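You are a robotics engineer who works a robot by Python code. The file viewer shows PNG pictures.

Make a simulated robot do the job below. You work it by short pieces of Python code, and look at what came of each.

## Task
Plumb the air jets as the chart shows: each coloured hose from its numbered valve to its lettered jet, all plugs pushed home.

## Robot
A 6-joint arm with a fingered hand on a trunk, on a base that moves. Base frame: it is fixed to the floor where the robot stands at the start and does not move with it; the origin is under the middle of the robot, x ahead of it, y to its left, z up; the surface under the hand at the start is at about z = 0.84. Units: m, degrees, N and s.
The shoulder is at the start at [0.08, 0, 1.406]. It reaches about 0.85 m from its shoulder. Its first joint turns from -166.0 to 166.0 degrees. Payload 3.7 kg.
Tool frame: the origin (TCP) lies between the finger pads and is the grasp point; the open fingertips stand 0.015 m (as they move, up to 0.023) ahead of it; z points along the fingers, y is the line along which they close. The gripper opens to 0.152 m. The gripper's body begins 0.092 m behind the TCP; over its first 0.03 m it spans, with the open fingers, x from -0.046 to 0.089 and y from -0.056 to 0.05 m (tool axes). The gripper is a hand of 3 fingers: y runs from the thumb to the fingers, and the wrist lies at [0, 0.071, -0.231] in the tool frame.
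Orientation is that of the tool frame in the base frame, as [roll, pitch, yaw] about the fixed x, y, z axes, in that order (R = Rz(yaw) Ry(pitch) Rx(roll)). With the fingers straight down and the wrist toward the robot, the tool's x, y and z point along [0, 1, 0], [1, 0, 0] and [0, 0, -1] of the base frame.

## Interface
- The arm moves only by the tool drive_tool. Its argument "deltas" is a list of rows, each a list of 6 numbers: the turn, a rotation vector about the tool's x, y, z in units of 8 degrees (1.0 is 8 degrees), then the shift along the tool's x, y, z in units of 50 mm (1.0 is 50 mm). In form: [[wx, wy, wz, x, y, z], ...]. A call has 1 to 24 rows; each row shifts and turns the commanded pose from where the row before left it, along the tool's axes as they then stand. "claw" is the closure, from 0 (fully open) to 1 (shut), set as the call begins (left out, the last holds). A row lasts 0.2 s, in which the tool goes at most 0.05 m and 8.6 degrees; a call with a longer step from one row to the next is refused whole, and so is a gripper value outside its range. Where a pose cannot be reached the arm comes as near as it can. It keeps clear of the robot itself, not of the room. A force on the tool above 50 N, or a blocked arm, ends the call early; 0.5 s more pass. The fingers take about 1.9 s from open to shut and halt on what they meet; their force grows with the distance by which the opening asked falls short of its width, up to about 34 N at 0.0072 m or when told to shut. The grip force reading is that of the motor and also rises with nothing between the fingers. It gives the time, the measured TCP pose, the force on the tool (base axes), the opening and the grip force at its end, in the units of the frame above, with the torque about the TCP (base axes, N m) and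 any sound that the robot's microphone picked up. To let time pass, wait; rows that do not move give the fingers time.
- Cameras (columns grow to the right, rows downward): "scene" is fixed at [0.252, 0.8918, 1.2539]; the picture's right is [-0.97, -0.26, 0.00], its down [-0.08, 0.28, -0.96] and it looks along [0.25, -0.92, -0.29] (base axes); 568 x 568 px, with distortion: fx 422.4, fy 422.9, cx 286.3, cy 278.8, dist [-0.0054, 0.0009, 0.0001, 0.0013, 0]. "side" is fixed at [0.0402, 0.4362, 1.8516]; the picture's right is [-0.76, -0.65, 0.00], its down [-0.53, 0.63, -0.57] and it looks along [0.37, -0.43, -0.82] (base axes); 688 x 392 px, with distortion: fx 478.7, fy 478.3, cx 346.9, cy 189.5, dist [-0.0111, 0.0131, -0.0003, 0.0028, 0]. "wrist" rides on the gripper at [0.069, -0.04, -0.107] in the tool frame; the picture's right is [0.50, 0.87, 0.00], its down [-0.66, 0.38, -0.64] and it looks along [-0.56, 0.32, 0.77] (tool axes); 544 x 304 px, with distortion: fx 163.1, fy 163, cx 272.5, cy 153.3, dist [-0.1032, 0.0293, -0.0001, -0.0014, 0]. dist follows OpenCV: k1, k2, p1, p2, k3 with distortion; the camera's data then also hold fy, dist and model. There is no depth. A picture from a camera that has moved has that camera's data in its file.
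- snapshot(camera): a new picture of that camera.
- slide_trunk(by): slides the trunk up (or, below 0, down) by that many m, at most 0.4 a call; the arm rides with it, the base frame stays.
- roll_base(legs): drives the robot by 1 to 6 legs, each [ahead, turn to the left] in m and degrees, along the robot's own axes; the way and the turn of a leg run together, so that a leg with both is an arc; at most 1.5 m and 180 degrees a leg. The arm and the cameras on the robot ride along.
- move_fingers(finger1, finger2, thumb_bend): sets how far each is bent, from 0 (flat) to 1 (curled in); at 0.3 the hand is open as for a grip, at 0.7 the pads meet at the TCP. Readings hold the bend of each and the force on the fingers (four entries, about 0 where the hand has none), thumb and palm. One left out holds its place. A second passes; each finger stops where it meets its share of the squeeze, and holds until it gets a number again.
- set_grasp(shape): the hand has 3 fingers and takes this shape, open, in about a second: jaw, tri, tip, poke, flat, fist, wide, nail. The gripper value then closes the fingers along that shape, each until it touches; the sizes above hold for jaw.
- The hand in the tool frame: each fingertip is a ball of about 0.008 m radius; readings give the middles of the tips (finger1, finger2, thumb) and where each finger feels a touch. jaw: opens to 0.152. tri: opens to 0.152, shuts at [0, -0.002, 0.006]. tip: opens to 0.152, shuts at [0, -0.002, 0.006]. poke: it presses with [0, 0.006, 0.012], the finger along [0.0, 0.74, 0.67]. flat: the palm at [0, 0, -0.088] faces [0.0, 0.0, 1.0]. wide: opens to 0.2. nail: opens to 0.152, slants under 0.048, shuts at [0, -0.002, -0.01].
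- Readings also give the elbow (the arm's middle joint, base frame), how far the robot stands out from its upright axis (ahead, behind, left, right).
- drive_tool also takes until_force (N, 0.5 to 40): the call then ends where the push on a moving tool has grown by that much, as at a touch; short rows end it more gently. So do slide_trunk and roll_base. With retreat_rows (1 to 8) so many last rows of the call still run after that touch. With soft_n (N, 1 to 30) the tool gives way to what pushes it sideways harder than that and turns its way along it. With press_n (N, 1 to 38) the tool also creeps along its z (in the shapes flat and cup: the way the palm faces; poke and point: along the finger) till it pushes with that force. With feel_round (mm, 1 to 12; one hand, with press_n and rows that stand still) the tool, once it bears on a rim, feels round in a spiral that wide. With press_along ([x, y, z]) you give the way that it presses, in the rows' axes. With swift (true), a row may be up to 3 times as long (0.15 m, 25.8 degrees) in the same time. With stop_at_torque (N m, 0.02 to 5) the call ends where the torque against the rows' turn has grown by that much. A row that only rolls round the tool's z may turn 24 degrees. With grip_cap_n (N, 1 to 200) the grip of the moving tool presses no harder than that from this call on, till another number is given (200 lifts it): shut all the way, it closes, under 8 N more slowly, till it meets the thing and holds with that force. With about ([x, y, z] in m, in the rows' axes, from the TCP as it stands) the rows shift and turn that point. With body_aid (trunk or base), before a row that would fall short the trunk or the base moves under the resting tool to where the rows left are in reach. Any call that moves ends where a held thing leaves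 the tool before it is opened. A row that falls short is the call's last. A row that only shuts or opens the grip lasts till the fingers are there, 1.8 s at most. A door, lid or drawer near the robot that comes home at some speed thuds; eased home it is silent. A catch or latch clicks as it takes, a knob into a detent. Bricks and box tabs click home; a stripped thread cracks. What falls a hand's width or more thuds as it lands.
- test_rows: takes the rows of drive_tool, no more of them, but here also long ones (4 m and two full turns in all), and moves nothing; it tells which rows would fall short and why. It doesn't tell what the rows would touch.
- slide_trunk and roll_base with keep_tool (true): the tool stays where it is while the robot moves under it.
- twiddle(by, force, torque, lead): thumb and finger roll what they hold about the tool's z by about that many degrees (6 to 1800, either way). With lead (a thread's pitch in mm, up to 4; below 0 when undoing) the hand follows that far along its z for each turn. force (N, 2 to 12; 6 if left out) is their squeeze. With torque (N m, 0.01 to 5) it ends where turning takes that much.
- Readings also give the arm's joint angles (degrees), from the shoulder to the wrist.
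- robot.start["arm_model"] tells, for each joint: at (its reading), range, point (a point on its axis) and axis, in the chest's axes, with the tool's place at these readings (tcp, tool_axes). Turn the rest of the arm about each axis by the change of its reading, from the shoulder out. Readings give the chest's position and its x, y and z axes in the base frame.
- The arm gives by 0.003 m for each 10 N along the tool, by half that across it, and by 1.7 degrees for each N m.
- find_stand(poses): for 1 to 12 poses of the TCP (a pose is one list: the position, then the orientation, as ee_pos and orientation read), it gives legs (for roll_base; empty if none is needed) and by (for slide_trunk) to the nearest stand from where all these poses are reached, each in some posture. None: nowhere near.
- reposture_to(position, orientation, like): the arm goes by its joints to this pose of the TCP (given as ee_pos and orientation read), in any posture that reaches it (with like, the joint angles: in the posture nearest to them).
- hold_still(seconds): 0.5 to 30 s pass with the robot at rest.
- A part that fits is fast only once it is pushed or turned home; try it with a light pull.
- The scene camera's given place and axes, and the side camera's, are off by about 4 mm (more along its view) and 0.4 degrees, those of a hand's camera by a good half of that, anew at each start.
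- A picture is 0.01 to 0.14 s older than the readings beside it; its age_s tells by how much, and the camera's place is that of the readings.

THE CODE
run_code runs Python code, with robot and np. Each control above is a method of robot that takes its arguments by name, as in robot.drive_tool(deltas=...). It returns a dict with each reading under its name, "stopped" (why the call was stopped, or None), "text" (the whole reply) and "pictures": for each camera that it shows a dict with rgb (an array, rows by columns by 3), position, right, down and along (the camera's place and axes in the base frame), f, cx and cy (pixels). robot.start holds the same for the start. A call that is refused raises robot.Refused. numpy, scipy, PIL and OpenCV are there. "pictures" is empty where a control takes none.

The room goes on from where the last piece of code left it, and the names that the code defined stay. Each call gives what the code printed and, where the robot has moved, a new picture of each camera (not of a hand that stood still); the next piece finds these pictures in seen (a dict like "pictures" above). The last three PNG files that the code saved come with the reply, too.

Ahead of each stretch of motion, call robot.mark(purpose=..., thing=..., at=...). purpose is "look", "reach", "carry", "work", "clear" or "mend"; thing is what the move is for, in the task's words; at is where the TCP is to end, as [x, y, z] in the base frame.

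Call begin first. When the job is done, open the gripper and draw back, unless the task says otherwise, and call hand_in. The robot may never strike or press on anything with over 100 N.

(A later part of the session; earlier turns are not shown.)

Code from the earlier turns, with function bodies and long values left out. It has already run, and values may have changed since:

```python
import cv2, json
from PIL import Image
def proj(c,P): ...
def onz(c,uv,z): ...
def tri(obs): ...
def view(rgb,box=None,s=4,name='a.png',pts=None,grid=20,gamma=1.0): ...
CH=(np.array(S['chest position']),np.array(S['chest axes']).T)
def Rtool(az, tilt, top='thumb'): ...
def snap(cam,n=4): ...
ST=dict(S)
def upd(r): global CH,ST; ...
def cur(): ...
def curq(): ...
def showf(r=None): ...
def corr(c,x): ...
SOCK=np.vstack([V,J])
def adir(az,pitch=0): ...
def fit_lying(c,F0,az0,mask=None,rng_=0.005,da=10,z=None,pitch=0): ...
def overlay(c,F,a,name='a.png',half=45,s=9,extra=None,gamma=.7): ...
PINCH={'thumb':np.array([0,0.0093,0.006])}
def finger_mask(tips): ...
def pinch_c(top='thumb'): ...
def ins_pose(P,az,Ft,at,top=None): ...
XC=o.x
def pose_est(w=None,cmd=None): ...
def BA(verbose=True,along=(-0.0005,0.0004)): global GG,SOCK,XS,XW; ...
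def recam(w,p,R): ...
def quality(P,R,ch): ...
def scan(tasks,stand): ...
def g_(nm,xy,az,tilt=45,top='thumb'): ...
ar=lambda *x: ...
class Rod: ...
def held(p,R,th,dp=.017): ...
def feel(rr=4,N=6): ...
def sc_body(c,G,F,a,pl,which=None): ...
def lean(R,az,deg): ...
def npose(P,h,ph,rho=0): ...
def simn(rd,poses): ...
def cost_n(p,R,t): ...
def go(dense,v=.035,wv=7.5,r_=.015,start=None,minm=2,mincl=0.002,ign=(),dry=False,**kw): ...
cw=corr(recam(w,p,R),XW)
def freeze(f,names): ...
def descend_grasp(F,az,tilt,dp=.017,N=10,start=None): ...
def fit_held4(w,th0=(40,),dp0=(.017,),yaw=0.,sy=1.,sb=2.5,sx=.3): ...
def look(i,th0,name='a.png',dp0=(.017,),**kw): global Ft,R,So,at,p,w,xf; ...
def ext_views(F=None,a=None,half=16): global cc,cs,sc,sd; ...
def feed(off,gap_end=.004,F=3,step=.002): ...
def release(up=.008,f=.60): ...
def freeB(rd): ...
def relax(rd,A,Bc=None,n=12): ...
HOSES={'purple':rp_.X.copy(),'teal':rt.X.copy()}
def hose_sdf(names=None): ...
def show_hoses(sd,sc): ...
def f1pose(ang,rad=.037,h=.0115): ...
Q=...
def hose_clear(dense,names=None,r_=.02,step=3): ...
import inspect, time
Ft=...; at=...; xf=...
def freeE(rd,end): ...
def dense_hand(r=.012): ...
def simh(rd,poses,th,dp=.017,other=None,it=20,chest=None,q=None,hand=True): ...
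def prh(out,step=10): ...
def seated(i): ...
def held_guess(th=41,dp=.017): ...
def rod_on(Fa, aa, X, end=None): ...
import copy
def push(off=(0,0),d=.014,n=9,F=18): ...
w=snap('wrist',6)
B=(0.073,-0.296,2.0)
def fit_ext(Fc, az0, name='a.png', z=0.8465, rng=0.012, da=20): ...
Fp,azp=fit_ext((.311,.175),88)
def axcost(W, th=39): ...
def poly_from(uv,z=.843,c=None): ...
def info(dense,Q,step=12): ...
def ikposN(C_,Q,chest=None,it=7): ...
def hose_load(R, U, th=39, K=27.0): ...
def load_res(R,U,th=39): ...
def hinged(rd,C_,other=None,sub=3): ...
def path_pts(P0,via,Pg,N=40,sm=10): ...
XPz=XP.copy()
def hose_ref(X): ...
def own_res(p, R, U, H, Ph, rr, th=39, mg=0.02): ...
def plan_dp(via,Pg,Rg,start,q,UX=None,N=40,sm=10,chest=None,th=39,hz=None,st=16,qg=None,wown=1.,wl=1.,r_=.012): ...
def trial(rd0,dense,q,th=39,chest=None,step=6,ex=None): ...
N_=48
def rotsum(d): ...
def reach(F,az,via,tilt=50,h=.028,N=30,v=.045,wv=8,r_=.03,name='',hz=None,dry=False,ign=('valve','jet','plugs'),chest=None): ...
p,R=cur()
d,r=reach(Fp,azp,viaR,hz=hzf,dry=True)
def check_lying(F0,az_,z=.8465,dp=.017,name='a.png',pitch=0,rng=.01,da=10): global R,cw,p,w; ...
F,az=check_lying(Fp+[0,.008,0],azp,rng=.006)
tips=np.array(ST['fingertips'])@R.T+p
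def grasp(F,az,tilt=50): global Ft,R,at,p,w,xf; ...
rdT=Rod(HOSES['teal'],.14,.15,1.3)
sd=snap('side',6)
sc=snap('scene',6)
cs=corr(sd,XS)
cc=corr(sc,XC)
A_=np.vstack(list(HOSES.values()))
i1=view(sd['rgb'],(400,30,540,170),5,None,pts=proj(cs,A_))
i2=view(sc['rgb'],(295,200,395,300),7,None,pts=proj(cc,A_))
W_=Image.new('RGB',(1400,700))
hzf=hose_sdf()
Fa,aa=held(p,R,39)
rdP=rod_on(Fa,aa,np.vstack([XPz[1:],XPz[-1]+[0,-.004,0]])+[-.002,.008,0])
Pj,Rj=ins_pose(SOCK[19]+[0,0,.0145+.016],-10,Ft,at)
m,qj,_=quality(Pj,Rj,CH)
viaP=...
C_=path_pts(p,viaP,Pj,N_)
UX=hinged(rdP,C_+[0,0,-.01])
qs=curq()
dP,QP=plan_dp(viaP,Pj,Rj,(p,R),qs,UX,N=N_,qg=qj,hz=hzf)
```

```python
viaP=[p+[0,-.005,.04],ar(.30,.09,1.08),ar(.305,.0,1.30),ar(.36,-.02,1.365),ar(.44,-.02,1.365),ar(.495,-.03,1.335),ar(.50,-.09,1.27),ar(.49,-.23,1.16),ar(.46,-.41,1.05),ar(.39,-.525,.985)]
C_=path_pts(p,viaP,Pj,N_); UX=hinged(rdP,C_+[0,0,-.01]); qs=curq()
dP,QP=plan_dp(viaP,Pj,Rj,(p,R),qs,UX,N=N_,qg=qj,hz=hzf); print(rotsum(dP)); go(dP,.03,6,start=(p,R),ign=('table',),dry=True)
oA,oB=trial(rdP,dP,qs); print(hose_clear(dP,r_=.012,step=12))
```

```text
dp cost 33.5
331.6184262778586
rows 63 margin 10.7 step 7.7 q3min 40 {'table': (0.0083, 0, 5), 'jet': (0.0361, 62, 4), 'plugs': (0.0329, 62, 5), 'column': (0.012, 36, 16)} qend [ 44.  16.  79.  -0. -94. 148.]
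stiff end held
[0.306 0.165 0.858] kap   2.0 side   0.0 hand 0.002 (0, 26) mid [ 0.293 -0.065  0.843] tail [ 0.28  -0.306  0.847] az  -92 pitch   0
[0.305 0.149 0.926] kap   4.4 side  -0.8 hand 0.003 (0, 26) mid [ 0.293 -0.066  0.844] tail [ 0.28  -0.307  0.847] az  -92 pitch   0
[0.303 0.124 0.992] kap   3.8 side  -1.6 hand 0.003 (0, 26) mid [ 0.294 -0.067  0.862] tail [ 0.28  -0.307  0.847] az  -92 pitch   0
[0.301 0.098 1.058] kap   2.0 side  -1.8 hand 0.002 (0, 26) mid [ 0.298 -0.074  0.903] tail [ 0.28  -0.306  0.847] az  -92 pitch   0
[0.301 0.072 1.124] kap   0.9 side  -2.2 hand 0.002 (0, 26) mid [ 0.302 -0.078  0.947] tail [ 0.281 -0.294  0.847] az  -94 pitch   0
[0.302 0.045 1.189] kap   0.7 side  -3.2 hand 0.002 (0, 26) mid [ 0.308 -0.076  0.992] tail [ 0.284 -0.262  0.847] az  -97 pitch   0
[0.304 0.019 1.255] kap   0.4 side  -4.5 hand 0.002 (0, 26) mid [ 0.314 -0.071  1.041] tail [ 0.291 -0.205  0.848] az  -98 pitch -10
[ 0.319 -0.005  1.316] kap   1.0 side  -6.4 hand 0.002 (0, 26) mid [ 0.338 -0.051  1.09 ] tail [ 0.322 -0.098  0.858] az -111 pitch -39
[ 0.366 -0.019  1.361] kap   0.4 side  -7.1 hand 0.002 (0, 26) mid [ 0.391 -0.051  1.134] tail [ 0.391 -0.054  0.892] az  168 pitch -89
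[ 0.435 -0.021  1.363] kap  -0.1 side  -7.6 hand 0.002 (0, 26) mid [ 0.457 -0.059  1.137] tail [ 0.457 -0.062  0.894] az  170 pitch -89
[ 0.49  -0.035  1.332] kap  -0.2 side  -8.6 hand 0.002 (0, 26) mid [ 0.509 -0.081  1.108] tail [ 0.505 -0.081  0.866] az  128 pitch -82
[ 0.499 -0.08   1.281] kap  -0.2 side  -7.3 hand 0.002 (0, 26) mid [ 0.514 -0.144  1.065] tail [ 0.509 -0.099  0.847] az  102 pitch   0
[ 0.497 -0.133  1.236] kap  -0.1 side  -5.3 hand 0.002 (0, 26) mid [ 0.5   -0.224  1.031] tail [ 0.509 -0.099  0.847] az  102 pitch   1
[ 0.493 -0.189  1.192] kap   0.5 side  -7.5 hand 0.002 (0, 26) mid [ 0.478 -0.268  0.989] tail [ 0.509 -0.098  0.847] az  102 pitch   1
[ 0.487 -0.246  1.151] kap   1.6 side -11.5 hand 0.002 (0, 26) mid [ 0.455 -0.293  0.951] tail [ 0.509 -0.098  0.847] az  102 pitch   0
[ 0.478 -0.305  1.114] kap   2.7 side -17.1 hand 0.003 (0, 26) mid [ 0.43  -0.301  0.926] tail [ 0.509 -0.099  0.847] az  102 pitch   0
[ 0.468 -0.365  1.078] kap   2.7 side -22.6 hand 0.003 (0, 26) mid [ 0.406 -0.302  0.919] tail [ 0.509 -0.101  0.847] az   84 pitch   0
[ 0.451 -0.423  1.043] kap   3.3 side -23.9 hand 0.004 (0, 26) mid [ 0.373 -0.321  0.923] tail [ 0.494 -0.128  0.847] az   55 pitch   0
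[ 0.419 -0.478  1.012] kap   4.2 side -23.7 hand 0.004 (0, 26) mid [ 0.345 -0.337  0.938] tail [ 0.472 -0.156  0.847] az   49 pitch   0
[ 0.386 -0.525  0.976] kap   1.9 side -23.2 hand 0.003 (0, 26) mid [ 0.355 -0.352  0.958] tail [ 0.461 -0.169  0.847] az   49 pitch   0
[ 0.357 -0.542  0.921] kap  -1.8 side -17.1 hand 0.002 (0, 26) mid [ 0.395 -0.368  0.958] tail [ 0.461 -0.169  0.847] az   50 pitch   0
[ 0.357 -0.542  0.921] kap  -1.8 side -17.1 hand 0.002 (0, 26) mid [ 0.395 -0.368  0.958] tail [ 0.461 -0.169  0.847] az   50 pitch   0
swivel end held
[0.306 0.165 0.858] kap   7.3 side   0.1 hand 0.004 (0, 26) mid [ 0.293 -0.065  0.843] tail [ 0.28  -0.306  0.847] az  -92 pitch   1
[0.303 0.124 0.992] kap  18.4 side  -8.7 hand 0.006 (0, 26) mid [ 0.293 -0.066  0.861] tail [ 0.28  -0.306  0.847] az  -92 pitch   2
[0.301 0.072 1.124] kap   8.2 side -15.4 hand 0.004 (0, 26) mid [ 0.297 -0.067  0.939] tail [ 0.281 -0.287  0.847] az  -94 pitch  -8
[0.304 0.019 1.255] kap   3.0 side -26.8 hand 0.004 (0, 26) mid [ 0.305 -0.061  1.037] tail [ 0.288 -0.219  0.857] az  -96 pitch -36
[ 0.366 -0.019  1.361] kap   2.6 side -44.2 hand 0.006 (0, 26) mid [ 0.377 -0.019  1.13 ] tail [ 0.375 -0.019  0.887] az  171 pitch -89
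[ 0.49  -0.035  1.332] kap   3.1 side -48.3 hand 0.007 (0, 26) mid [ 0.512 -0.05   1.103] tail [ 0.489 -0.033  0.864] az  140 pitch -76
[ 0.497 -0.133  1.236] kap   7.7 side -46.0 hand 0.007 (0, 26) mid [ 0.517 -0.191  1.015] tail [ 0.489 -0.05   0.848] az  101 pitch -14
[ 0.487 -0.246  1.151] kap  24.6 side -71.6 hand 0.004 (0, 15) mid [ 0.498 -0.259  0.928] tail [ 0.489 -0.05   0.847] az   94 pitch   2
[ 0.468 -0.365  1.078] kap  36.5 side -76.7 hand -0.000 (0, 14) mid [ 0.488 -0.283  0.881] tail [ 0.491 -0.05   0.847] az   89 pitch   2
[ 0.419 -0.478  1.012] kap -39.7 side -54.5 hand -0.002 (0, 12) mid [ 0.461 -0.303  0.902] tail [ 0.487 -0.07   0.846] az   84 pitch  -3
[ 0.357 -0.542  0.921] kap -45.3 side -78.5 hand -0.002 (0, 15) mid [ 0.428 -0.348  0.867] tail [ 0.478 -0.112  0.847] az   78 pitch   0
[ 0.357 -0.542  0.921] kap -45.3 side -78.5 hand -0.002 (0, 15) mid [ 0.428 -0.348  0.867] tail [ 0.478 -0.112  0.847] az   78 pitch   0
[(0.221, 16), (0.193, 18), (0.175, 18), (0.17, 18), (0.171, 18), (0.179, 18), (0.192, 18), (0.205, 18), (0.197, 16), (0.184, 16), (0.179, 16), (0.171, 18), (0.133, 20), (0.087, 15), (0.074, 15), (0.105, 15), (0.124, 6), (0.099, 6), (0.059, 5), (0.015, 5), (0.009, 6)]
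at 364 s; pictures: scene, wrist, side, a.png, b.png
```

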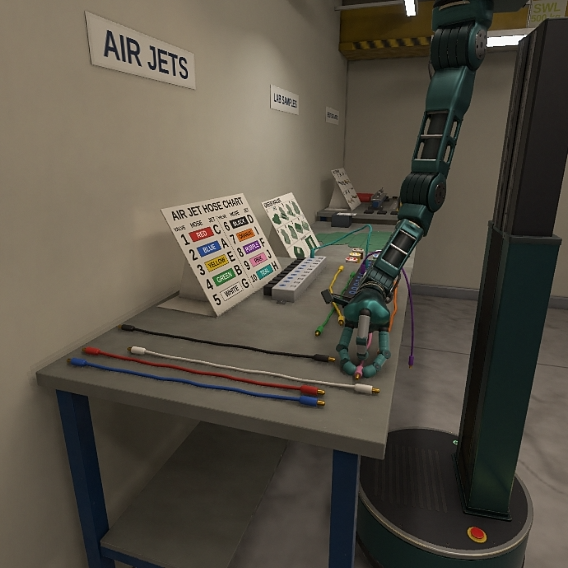

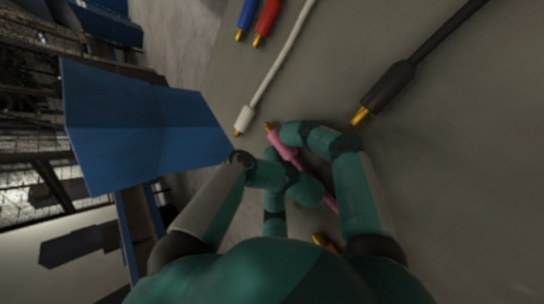

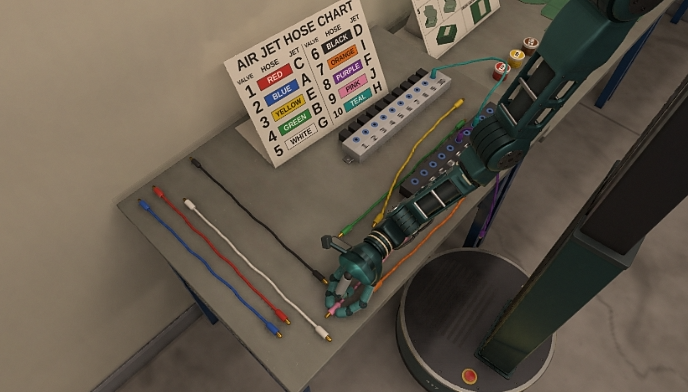

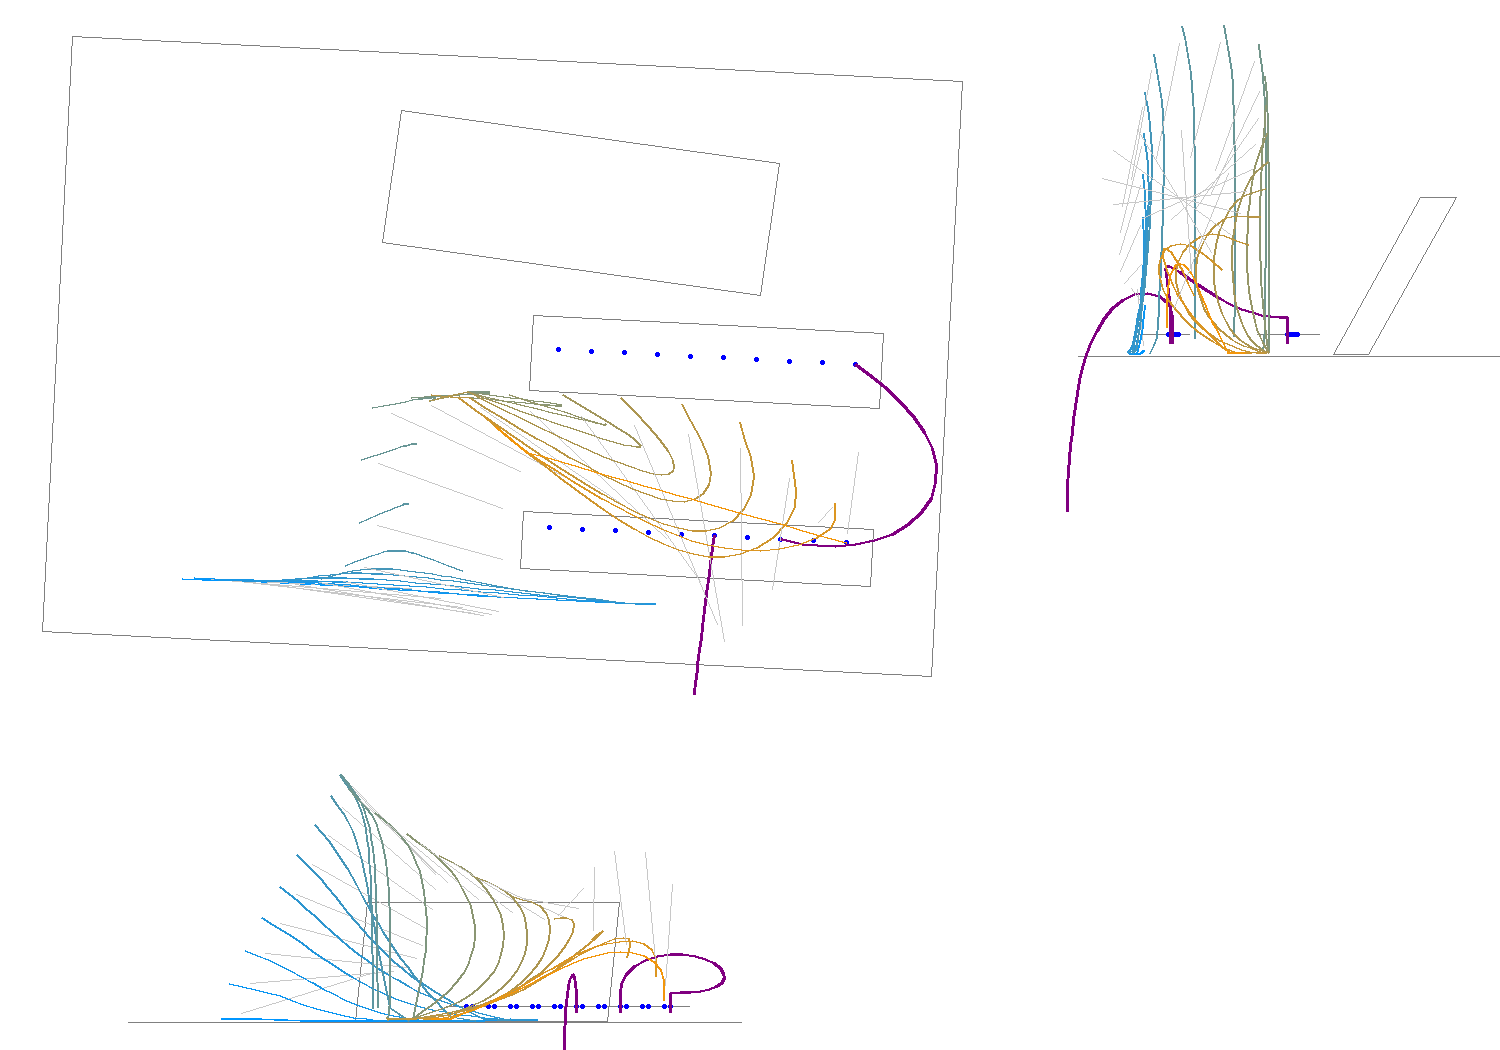

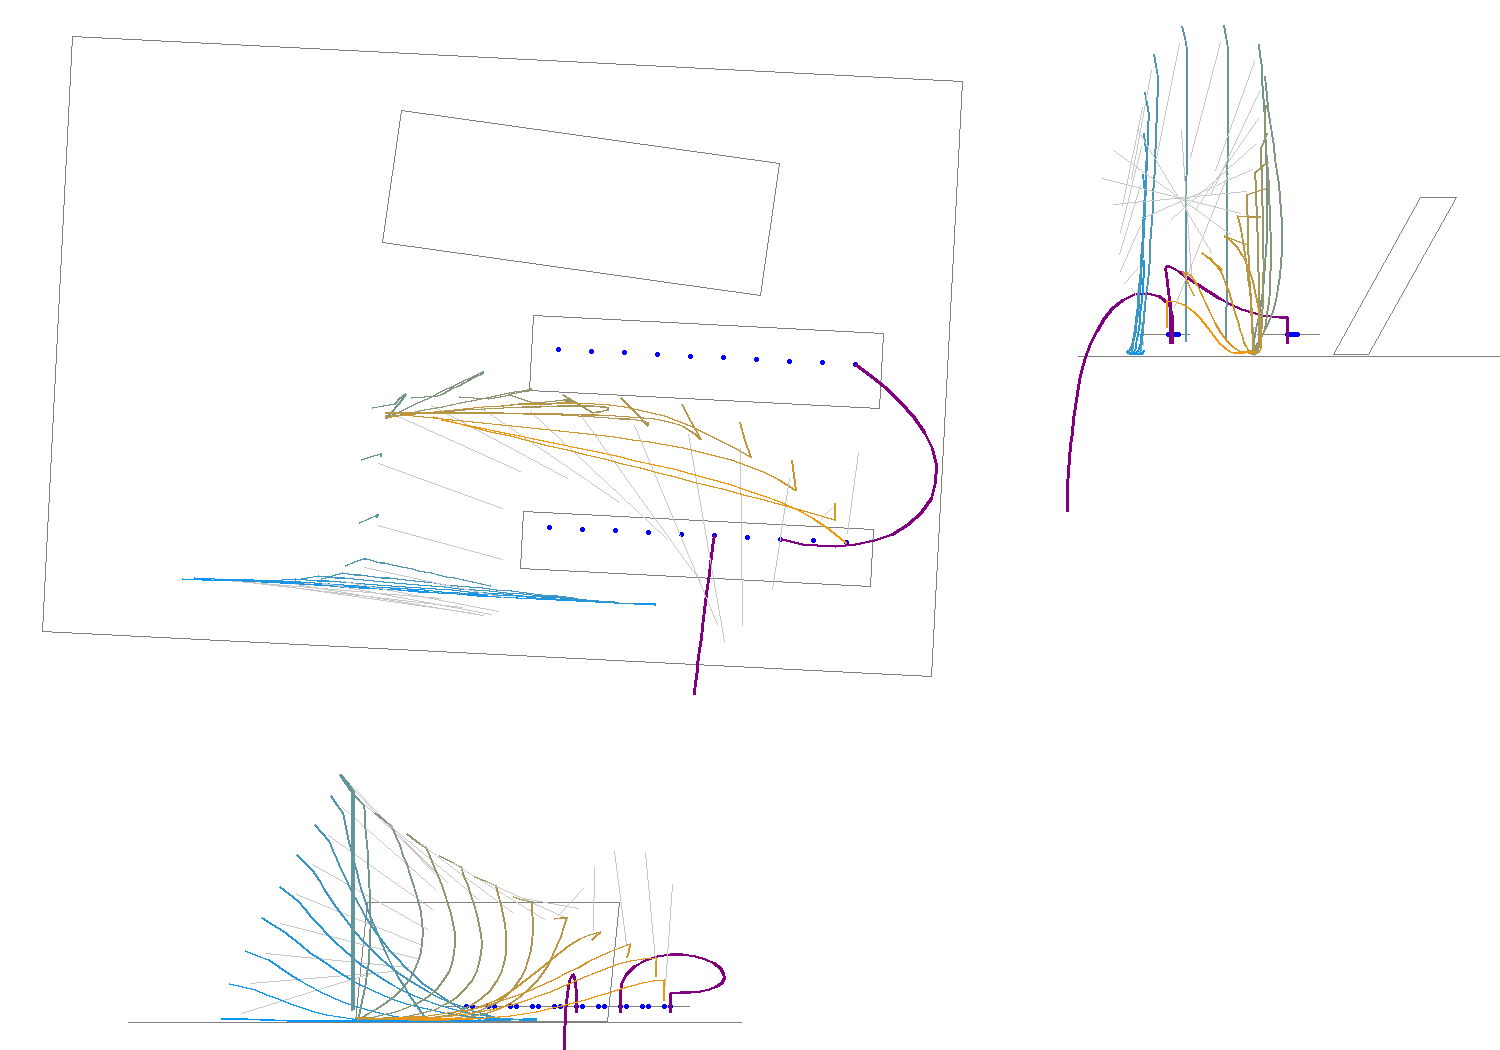

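```python
k1=int(np.argmin([np.linalg.norm(x[0]-ar(.465,-.025,1.355)) for x in dP])); print(k1,dP[k1][0])
robot.mark(purpose='carry',thing='pink hose plug to jet J',at=[float(v) for v in Pj])
r=go(dP[:k1+1],.032,6,start=(p,R),ign=('table',)); showf()
def held_view(th0=(39,),name='a.png',**kw):
    global w,Ft,at,xf,p,R
    w=snap('wrist',6); Ft,at,xf,s_,c=fit_held4(w,th0=th0,**kw); print(np.round(xf,1),round(s_,2)); overlay(c,Ft,at,name,half=40,s=10,gamma=.55); p,R=pose_est(w)
def cmp_model(Xs,name='b.png',b1=(280,0,560,280),b2=(230,100,450,380)):
    global sd,sc,cs,cc
    sd=snap('side',4); sc=snap('scene',4); cs=corr(sd,XS); cc=corr(sc,XC); cc['cx']+=1.; A_=np.vstack(Xs)
    i1=view(sd['rgb'],b1,840/(b1[3]-b1[1]),None,pts=proj(cs,A_)); i2=view(sc['rgb'],b2,840/(b2[3]-b2[1]),None,pts=proj(cc,A_))
    W_=Image.new('RGB',(i1.width+i2.width,840)); W_.paste(i1,(0,0)); W_.paste(i2,(i1.width,0)); W_.save(name)
held_view(); cmp_model([oA[k1//2][2]])
```

```text
113 [ 0.4615 -0.0239  1.3531]
rows 23 margin 10.7 step 5.3 q3min 40 {'table': (0.0082, 0, 5), 'column': (0.032, 16, 16)} qend [-25.  -2. 107. 146. -72.  -2.]
t 369.6 stop None pos [0.4602, -0.0234, 1.3523] rpy [-38.5, -33.3, -75.9] F [0.2, -0.4, -0.8] w 0.0356 ff 11.0 q [-25.3, -2.5, 0.0, 107.2, 145.4, -72.1, -2.8] chest [0.0736, -0.2974, 1.4739]
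bend [0.7, 0.66, 1.0] forces [11.3, 10.8, 0.0, 0.0, 0.0, 0.0] tips [[0.0099, 0.0063, 0.0025], [-0.0143, 0.0082, 0.0053], [-0.0007, 0.0308, -0.04]] {'touch': [[0.0051, 0.0074, 0.0058], [-0.0081, 0.0089, 0.0056], None]}
[36.8 17.3 -1.8 -0.2 -0. ] 0.49
at 371 s; pictures: scene, wrist, side, a.png, b.png
```

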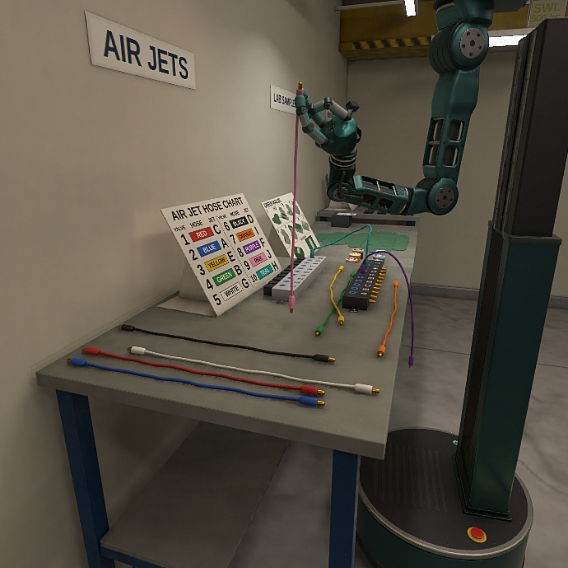

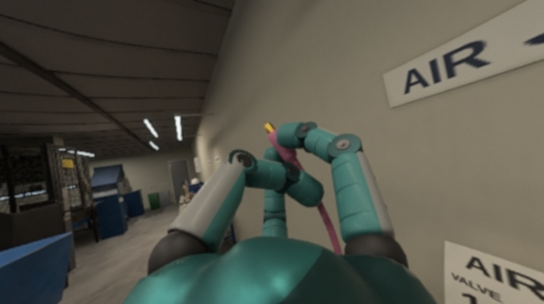

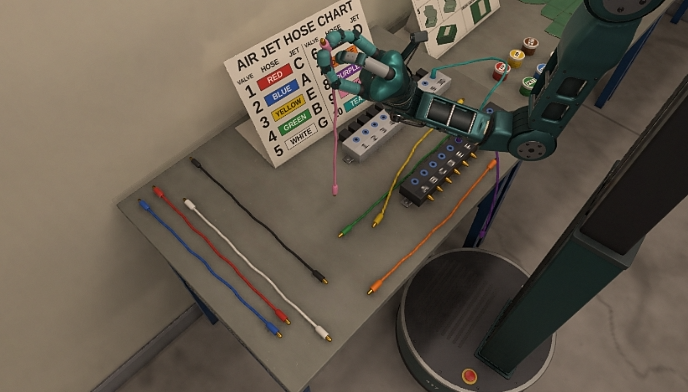

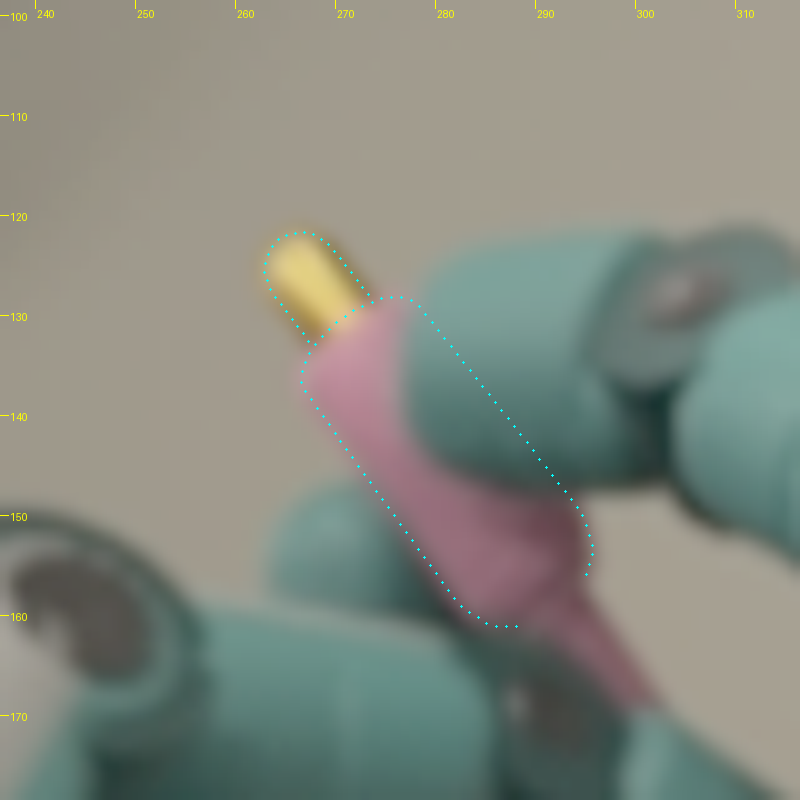

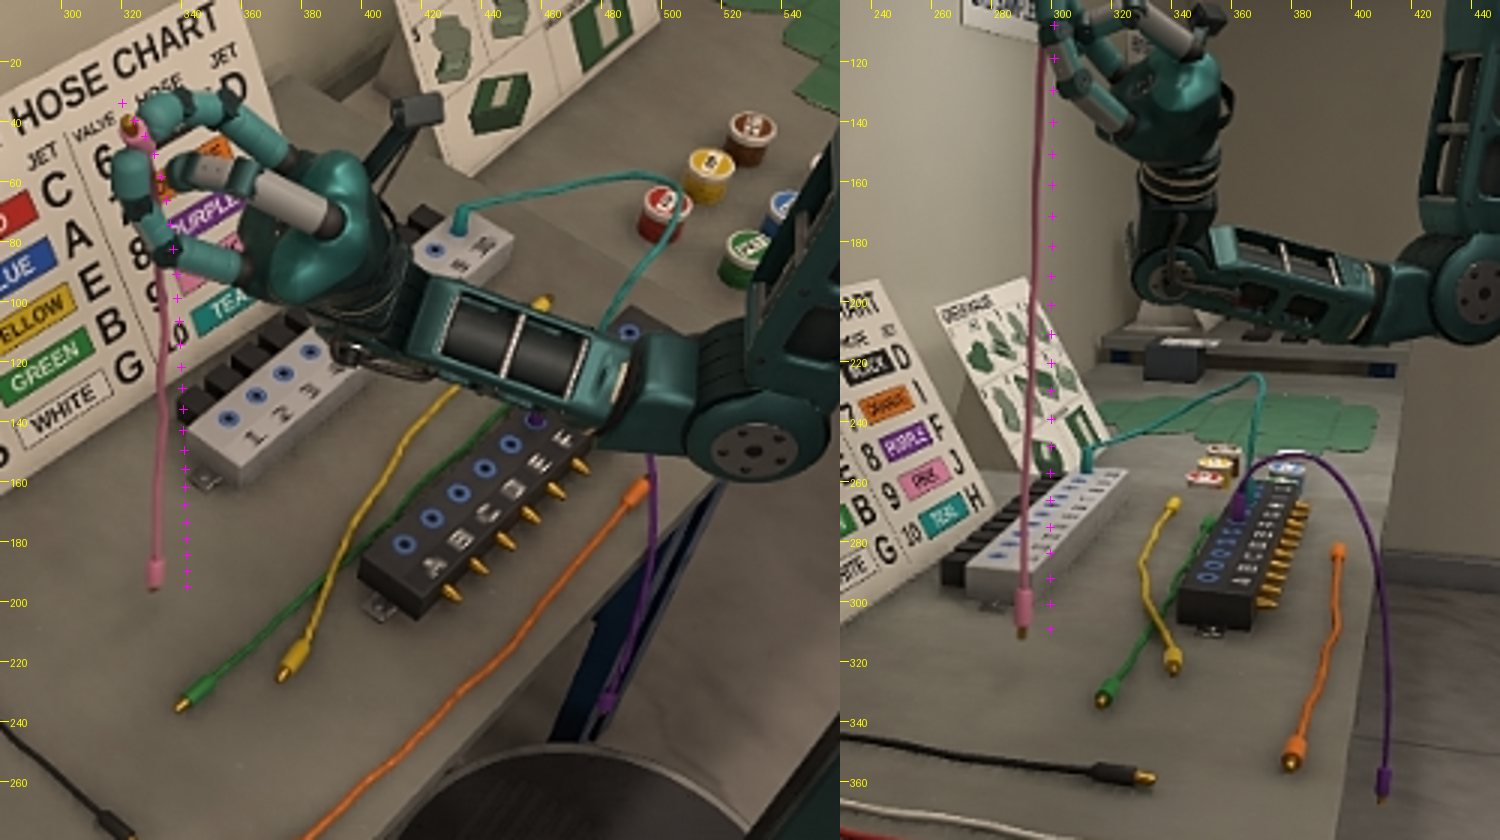

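```python
def centroid(c,uv,col,half=14,thr=.5):
    x0,y0=int(uv[0]-half),int(uv[1]-half); im=c['rgb'][y0:y0+2*half,x0:x0+2*half].astype(float); ch=im/im.sum(2,keepdims=True); bg=np.median(ch.reshape(-1,3),0); cc_=np.array(col,float)/sum(col)
    s=((ch-bg)@(cc_-bg))/((cc_-bg)@(cc_-bg)); s=cv2.erode(s.clip(0,1),np.ones((3,3))); s=np.where(s>thr*s.max(),s,0); yy,xx=np.mgrid[:2*half,:2*half]; return np.array([x0+(s*xx).sum()/s.sum(),y0+(s*yy).sum()/s.sum()])
for k in range(4):
    s1=snap('side',1); s2_=snap('scene',1); c1=corr(s1,XS); c2=corr(s2_,XC); c2['cx']+=1
    u1=centroid(c1,(333,190),(200,130,140)); u2=centroid(c2,(293,302),(200,130,140)); print(np.round(u1,1),np.round(u2,1),tri([(c1,u1),(c2,u2)])); time.sleep(.3)
print(np.round(oA[k1//2][2][-2],3),np.round(oB[k1//2][2][-2],3))
w=snap('wrist',4); p,R=pose_est(w); cw=corr(recam(w,p,R),XW); rA=freeE(copy.deepcopy(rdP),1); rA.X=oA[k1//2][2].copy(); rB=freeE(copy.deepcopy(rdP),0); rB.X=oB[k1//2][2].copy()
Hd=(p+R@Ft,R@at); relax(rA,Hd); relax(rB,Hd); print(np.round(rA.X[-2],3),np.round(rB.X[-2],3))
i1=view(w['rgb'],(240,110,380,270),5,None,pts=proj(cw,rA.X[2:12])); i2=view(w['rgb'],(240,110,380,270),5,None,pts=proj(cw,rB.X[2:12])); W_=Image.new('RGB',(1400,800)); W_.paste(i1,(0,0)); W_.paste(i2,(700,0)); W_.save('a.png')
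```

```text
[338.7 189.6] [295.6 306.6] (array([ 0.4901, -0.0711,  0.8703]), [array([0.5, 0.5]), array([-0.7, -0.3])])
[333.3 180.3] [304.8 288.6] (array([ 0.4739, -0.0488,  0.9324]), [array([4.6, 4.3]), array([-5.5, -2.8])])
[337.3 183.5] [304.6 288.6] (array([ 0.4692, -0.0507,  0.9292]), [array([2.6, 2.5]), array([-3.2, -1.5])])
[336.6 179.3] [304.7 288.7] (array([ 0.4746, -0.0588,  0.9279]), [array([3.9, 3.7]), array([-4.6, -2.3])])
[ 0.477 -0.067  0.888] [ 0.465 -0.026  0.882]
[ 0.479 -0.071  0.882] [ 0.47  -0.027  0.876]
at 375 s; pictures: a.png
```

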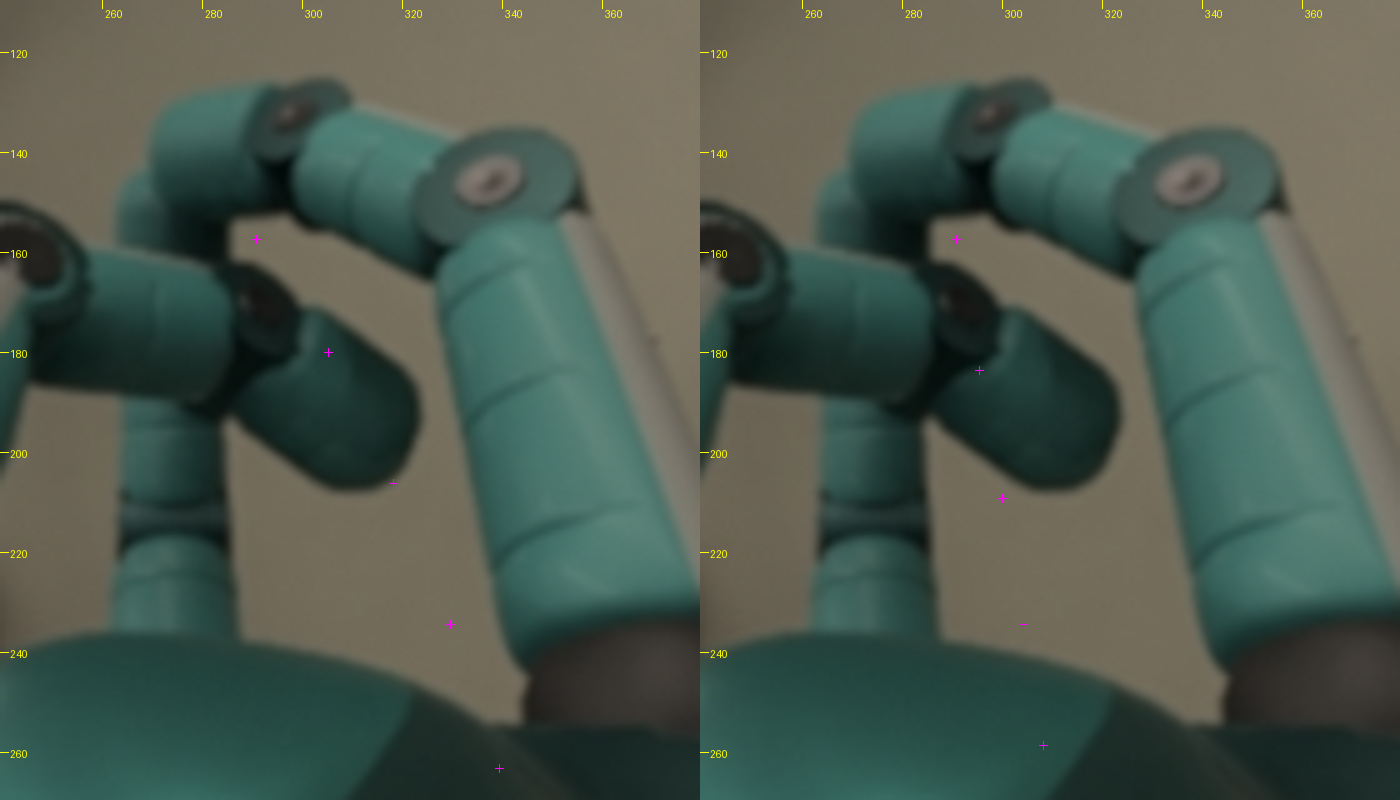

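```python
sd=snap('side',6); sc=snap('scene',6); cs=corr(sd,XS); cc=corr(sc,XC); cc['cx']+=1.
view(sd['rgb'],(130,20,560,392),3,'a.png',grid=50); view(sc['rgb'],(30,170,450,440),3.2,'b.png',grid=50)
s_=robot.snapshot(camera='wrist'); print(s_['text'])
```

```text
taken
at 375 s; pictures: a.png, b.png
```

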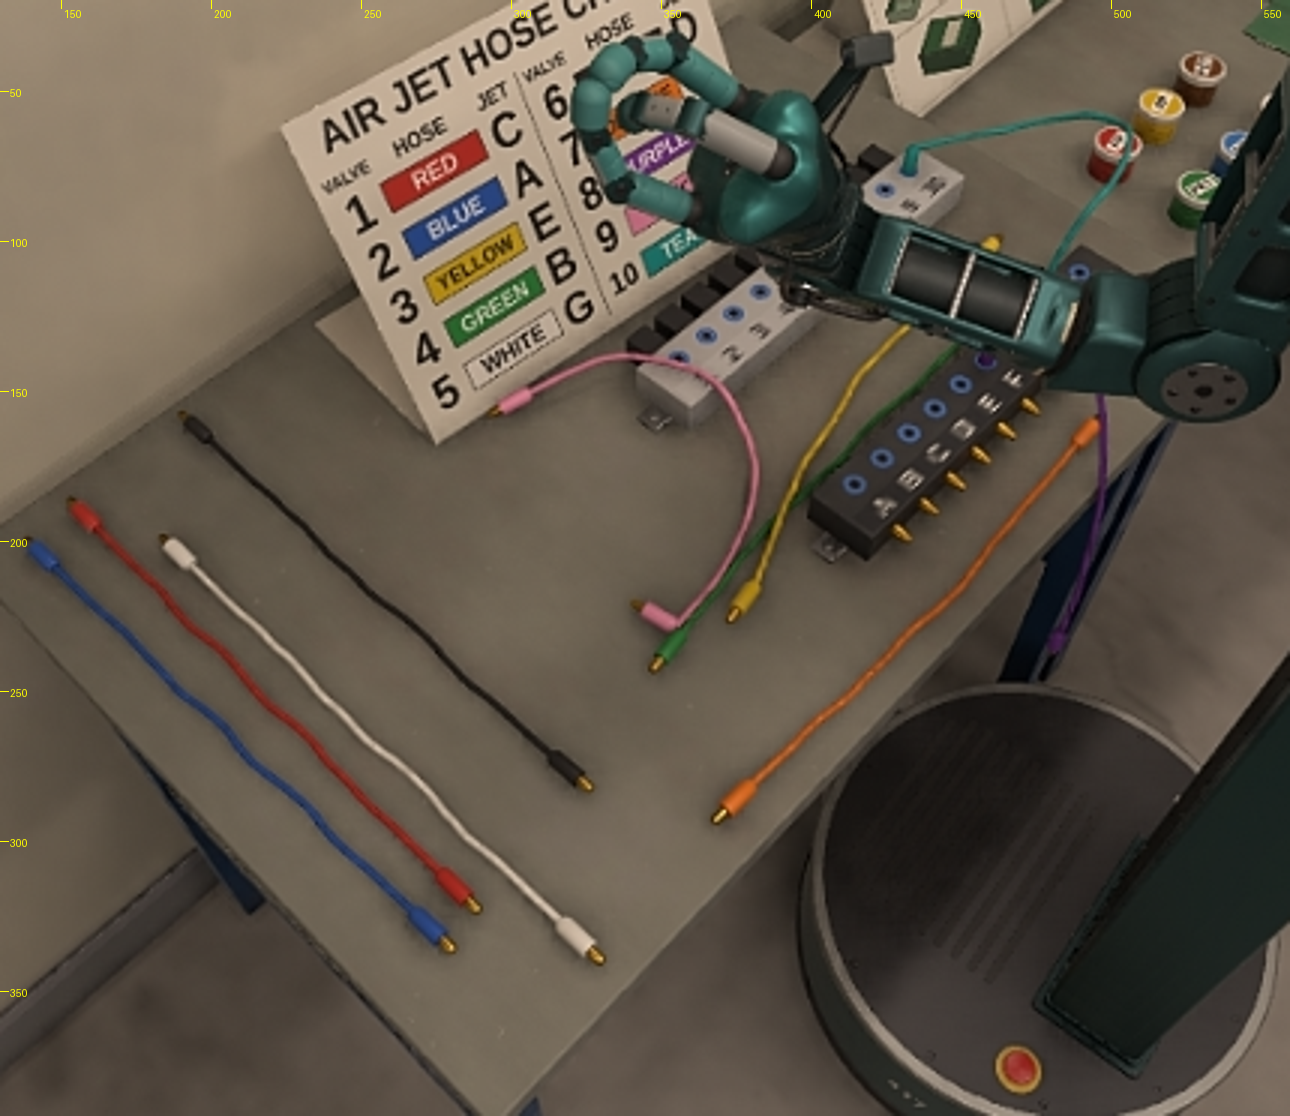

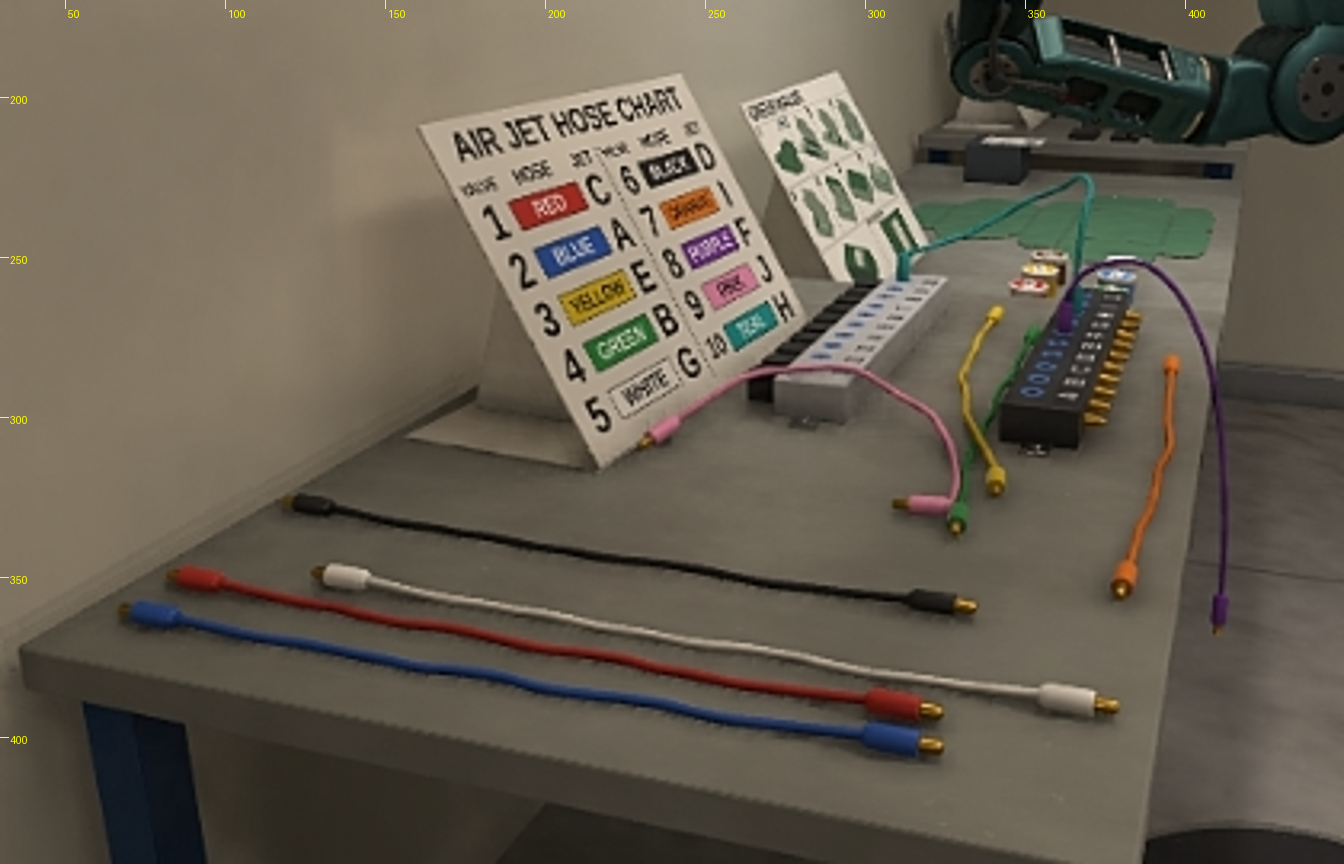

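```python
SB=ar(-.001,.008,0)
def guess(uv_rear,uv_tip,z=.8465):
    a=onz(cs,uv_rear,z); b=onz(cs,uv_tip,z); d=b-a; az=np.degrees(np.arctan2(d[1],d[0])); return b-adir(az)*.0135,az
F0,a0=guess((355.5,227.5),(340.5,221)); Fb,azb=fit_ext(F0,a0,'a.png',rng=.004,da=10)
F0,a0=guess((357,230),(347,243)); Fg_,azg=fit_ext(F0,a0,'c.png',rng=.004,da=10)
view(sd['rgb'],(280,120,420,260),8,'b.png',grid=10)
Fb=Fb+SB; print('radial',np.degrees(np.arctan2(Fb[1]-CH[0][1],Fb[0]-CH[0][0])))
scan([g_('B %d'%a_,Fb,a_,50) for a_ in (0,10,15,20,45,50,55,60)],B)
```

```text
[ 0.4283 -0.02    0.8465] 7.8 0.73
[0.3904 0.0064 0.8465] 93.9 0.77
radial 38.901655141352386
  B 0                    dz -0.19..+0.07 best 34 at +0.02 [-77.   4.  63. -94. -80. -67.]
  B 10                   dz -0.19..+0.07 best 33 at +0.02 [-75.  -3.  71. -99. -69. -67.]
  B 15                   dz -0.19..+0.07 best 33 at +0.07 [ -73.    0.   55. -108.  -66.  -51.]
  B 20                   dz -0.19..+0.07 best 33 at +0.07 [ -70.   -3.   58. -114.  -60.  -49.]
  B 45                   dz -0.12..-0.05 best 11 at -0.08 [-45. -21. 111.  83.   2.  97.]
  B 50                   dz -0.19..+0.07 best 15 at -0.01 [ -38.  -18.   93.  -34.   18. -147.]
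  B 55                   dz -0.19..+0.07 best 16 at +0.02 [-32. -14.  82. 135. -30.  41.]
  B 60                   dz -0.19..+0.07 best 15 at -0.01 [-26. -16.  91. 112. -34.  64.]
at 375 s; pictures: a.png, c.png, b.png
```

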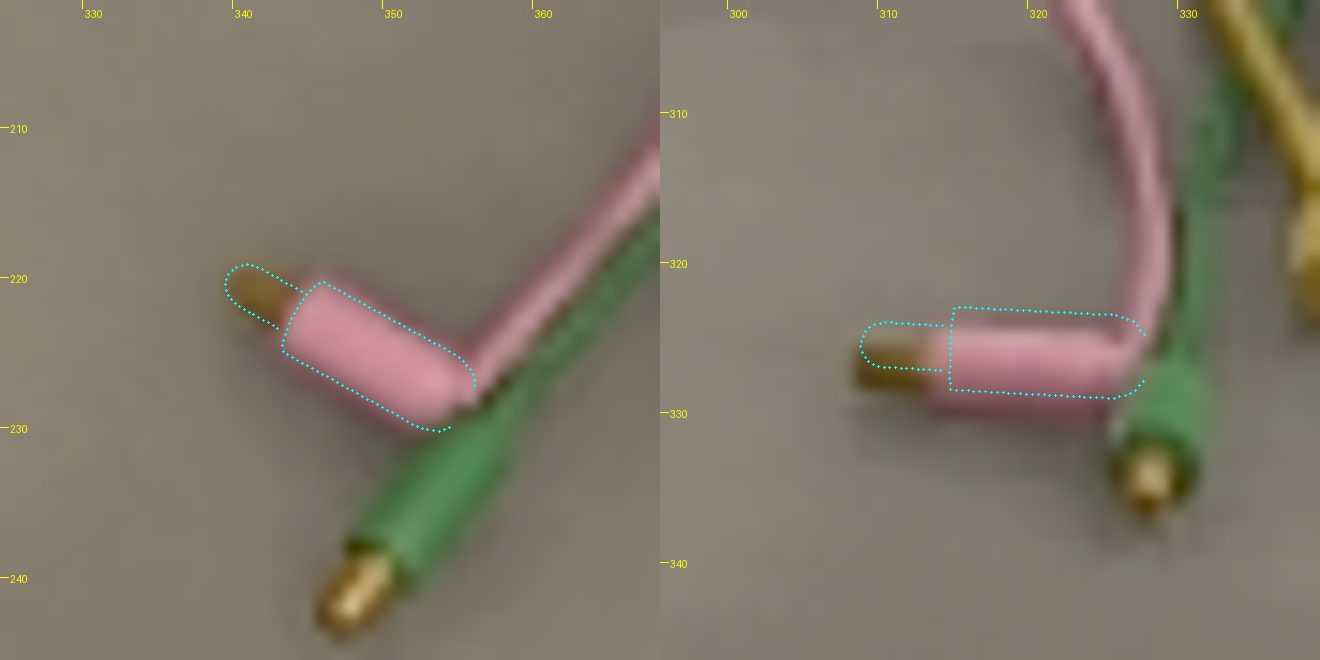

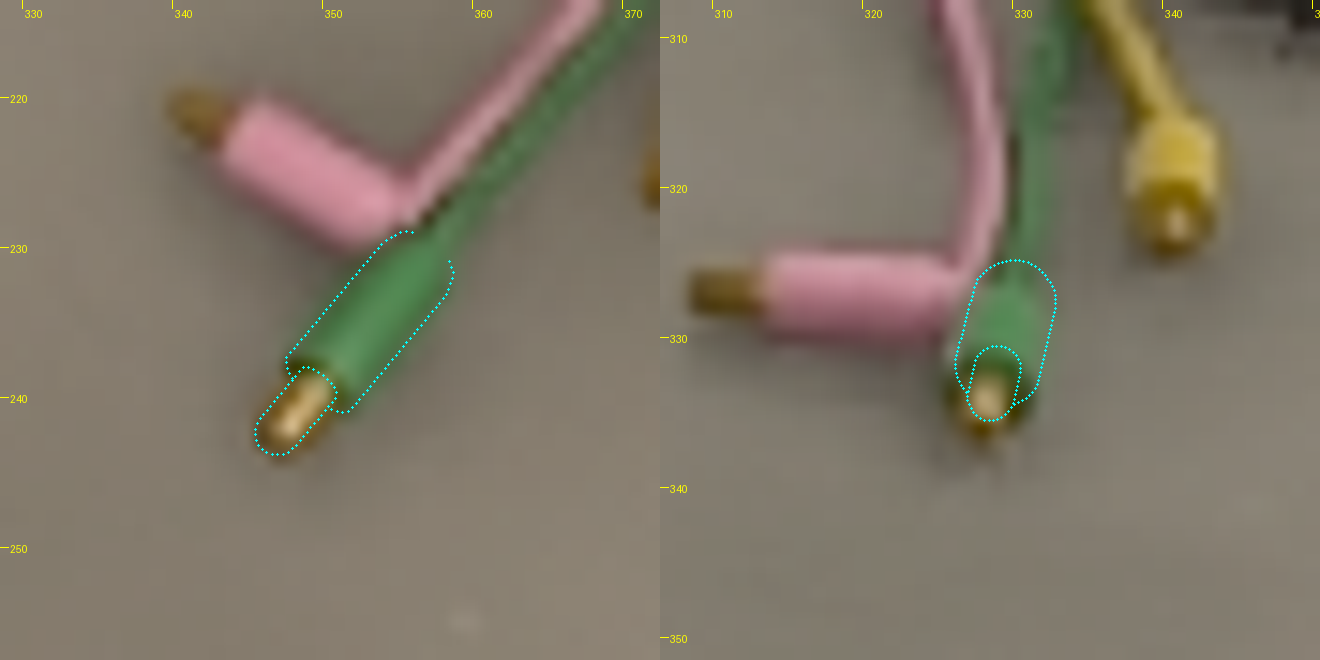

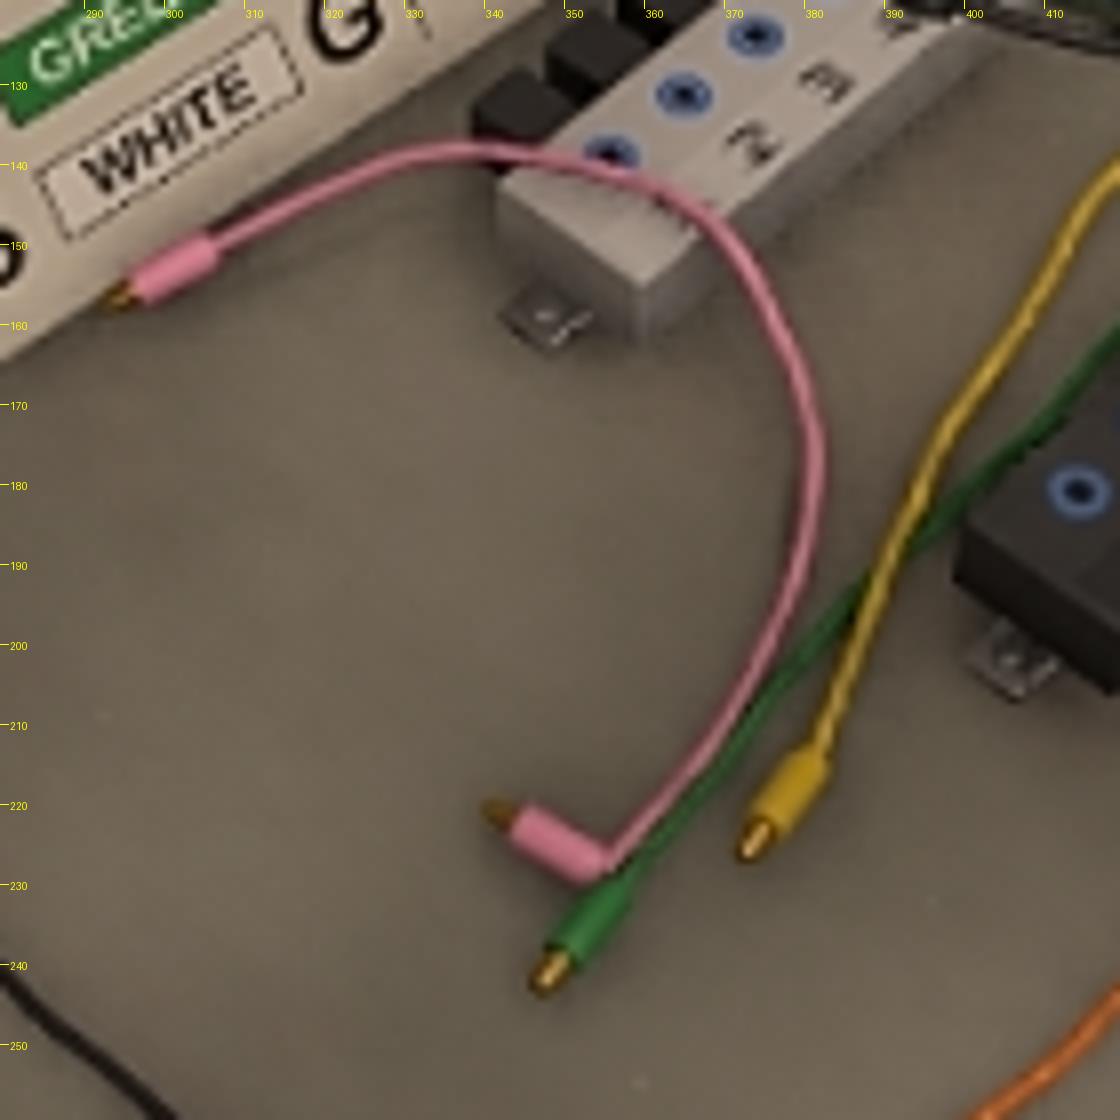

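```python
Rv=Rtool(azb+180,0); dpv=.013
Pv=Fb-adir(azb)*dpv-Rv@PINCH['thumb']; print(Pv,quality(Pv,Rv,CH))
p,R=cur(); d,Q=plan_dp([ar(.44,-.02,1.15),ar(.42,-.015,.97)],Pv+[0,0,.035],Rv,(p,R),curq(),None,N=26,hz=hzf,r_=.018); info(d,Q,15)
robot.mark(purpose='mend',thing='plug of the fallen pink hose',at=[float(v) for v in Pv])
r=upd(robot.move_fingers(finger1=.645,finger2=.645)); showf()
r=go(d,.045,8,r_=.018)
F,az=check_lying(Fb,azb); view(w['rgb'],None,2.5,'b.png',grid=50)
```

```text
[ 0.4068 -0.0148  0.854 ] (np.float64(7.255313028522949), array([ -39.7923,   28.0477,   46.1951,   22.2093, -107.7447,   34.4524]), np.float64(0.19650023201298067))
Traceback (most recent call last):
  File "code188", line 3, in <module>
    p,R=cur(); d,Q=plan_dp([ar(.44,-.02,1.15),ar(.42,-.015,.97)],Pv+[0,0,.035],Rv,(p,R),curq(),None,N=26,hz=hzf,r_=.018); info(d,Q,15)
                   ~~~~~~~^^^^^^^^^^^^^^^^^^^^^^^^^^^^^^^^^^^^^^^^^^^^^^^^^^^^^^^^^^^^^^^^^^^^^^^^^^^^^^^^^^^^^^^^^^^^^^
  File "code175", line 18, in plan_dp
    qb=min(ik_an(np.array(Pg),Rg,chest),key=lambda x:np.abs(x-(q if qg is None else qg)).sum()); hp,hr=hand_spheres(r_); hp,hr=hp[SEL],hr[SEL]; rr=np.r_[hr,.06,.05,.045]
ValueError: min() iterable argument is empty
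at 375 s; pictures: none, as the robot has not moved
```

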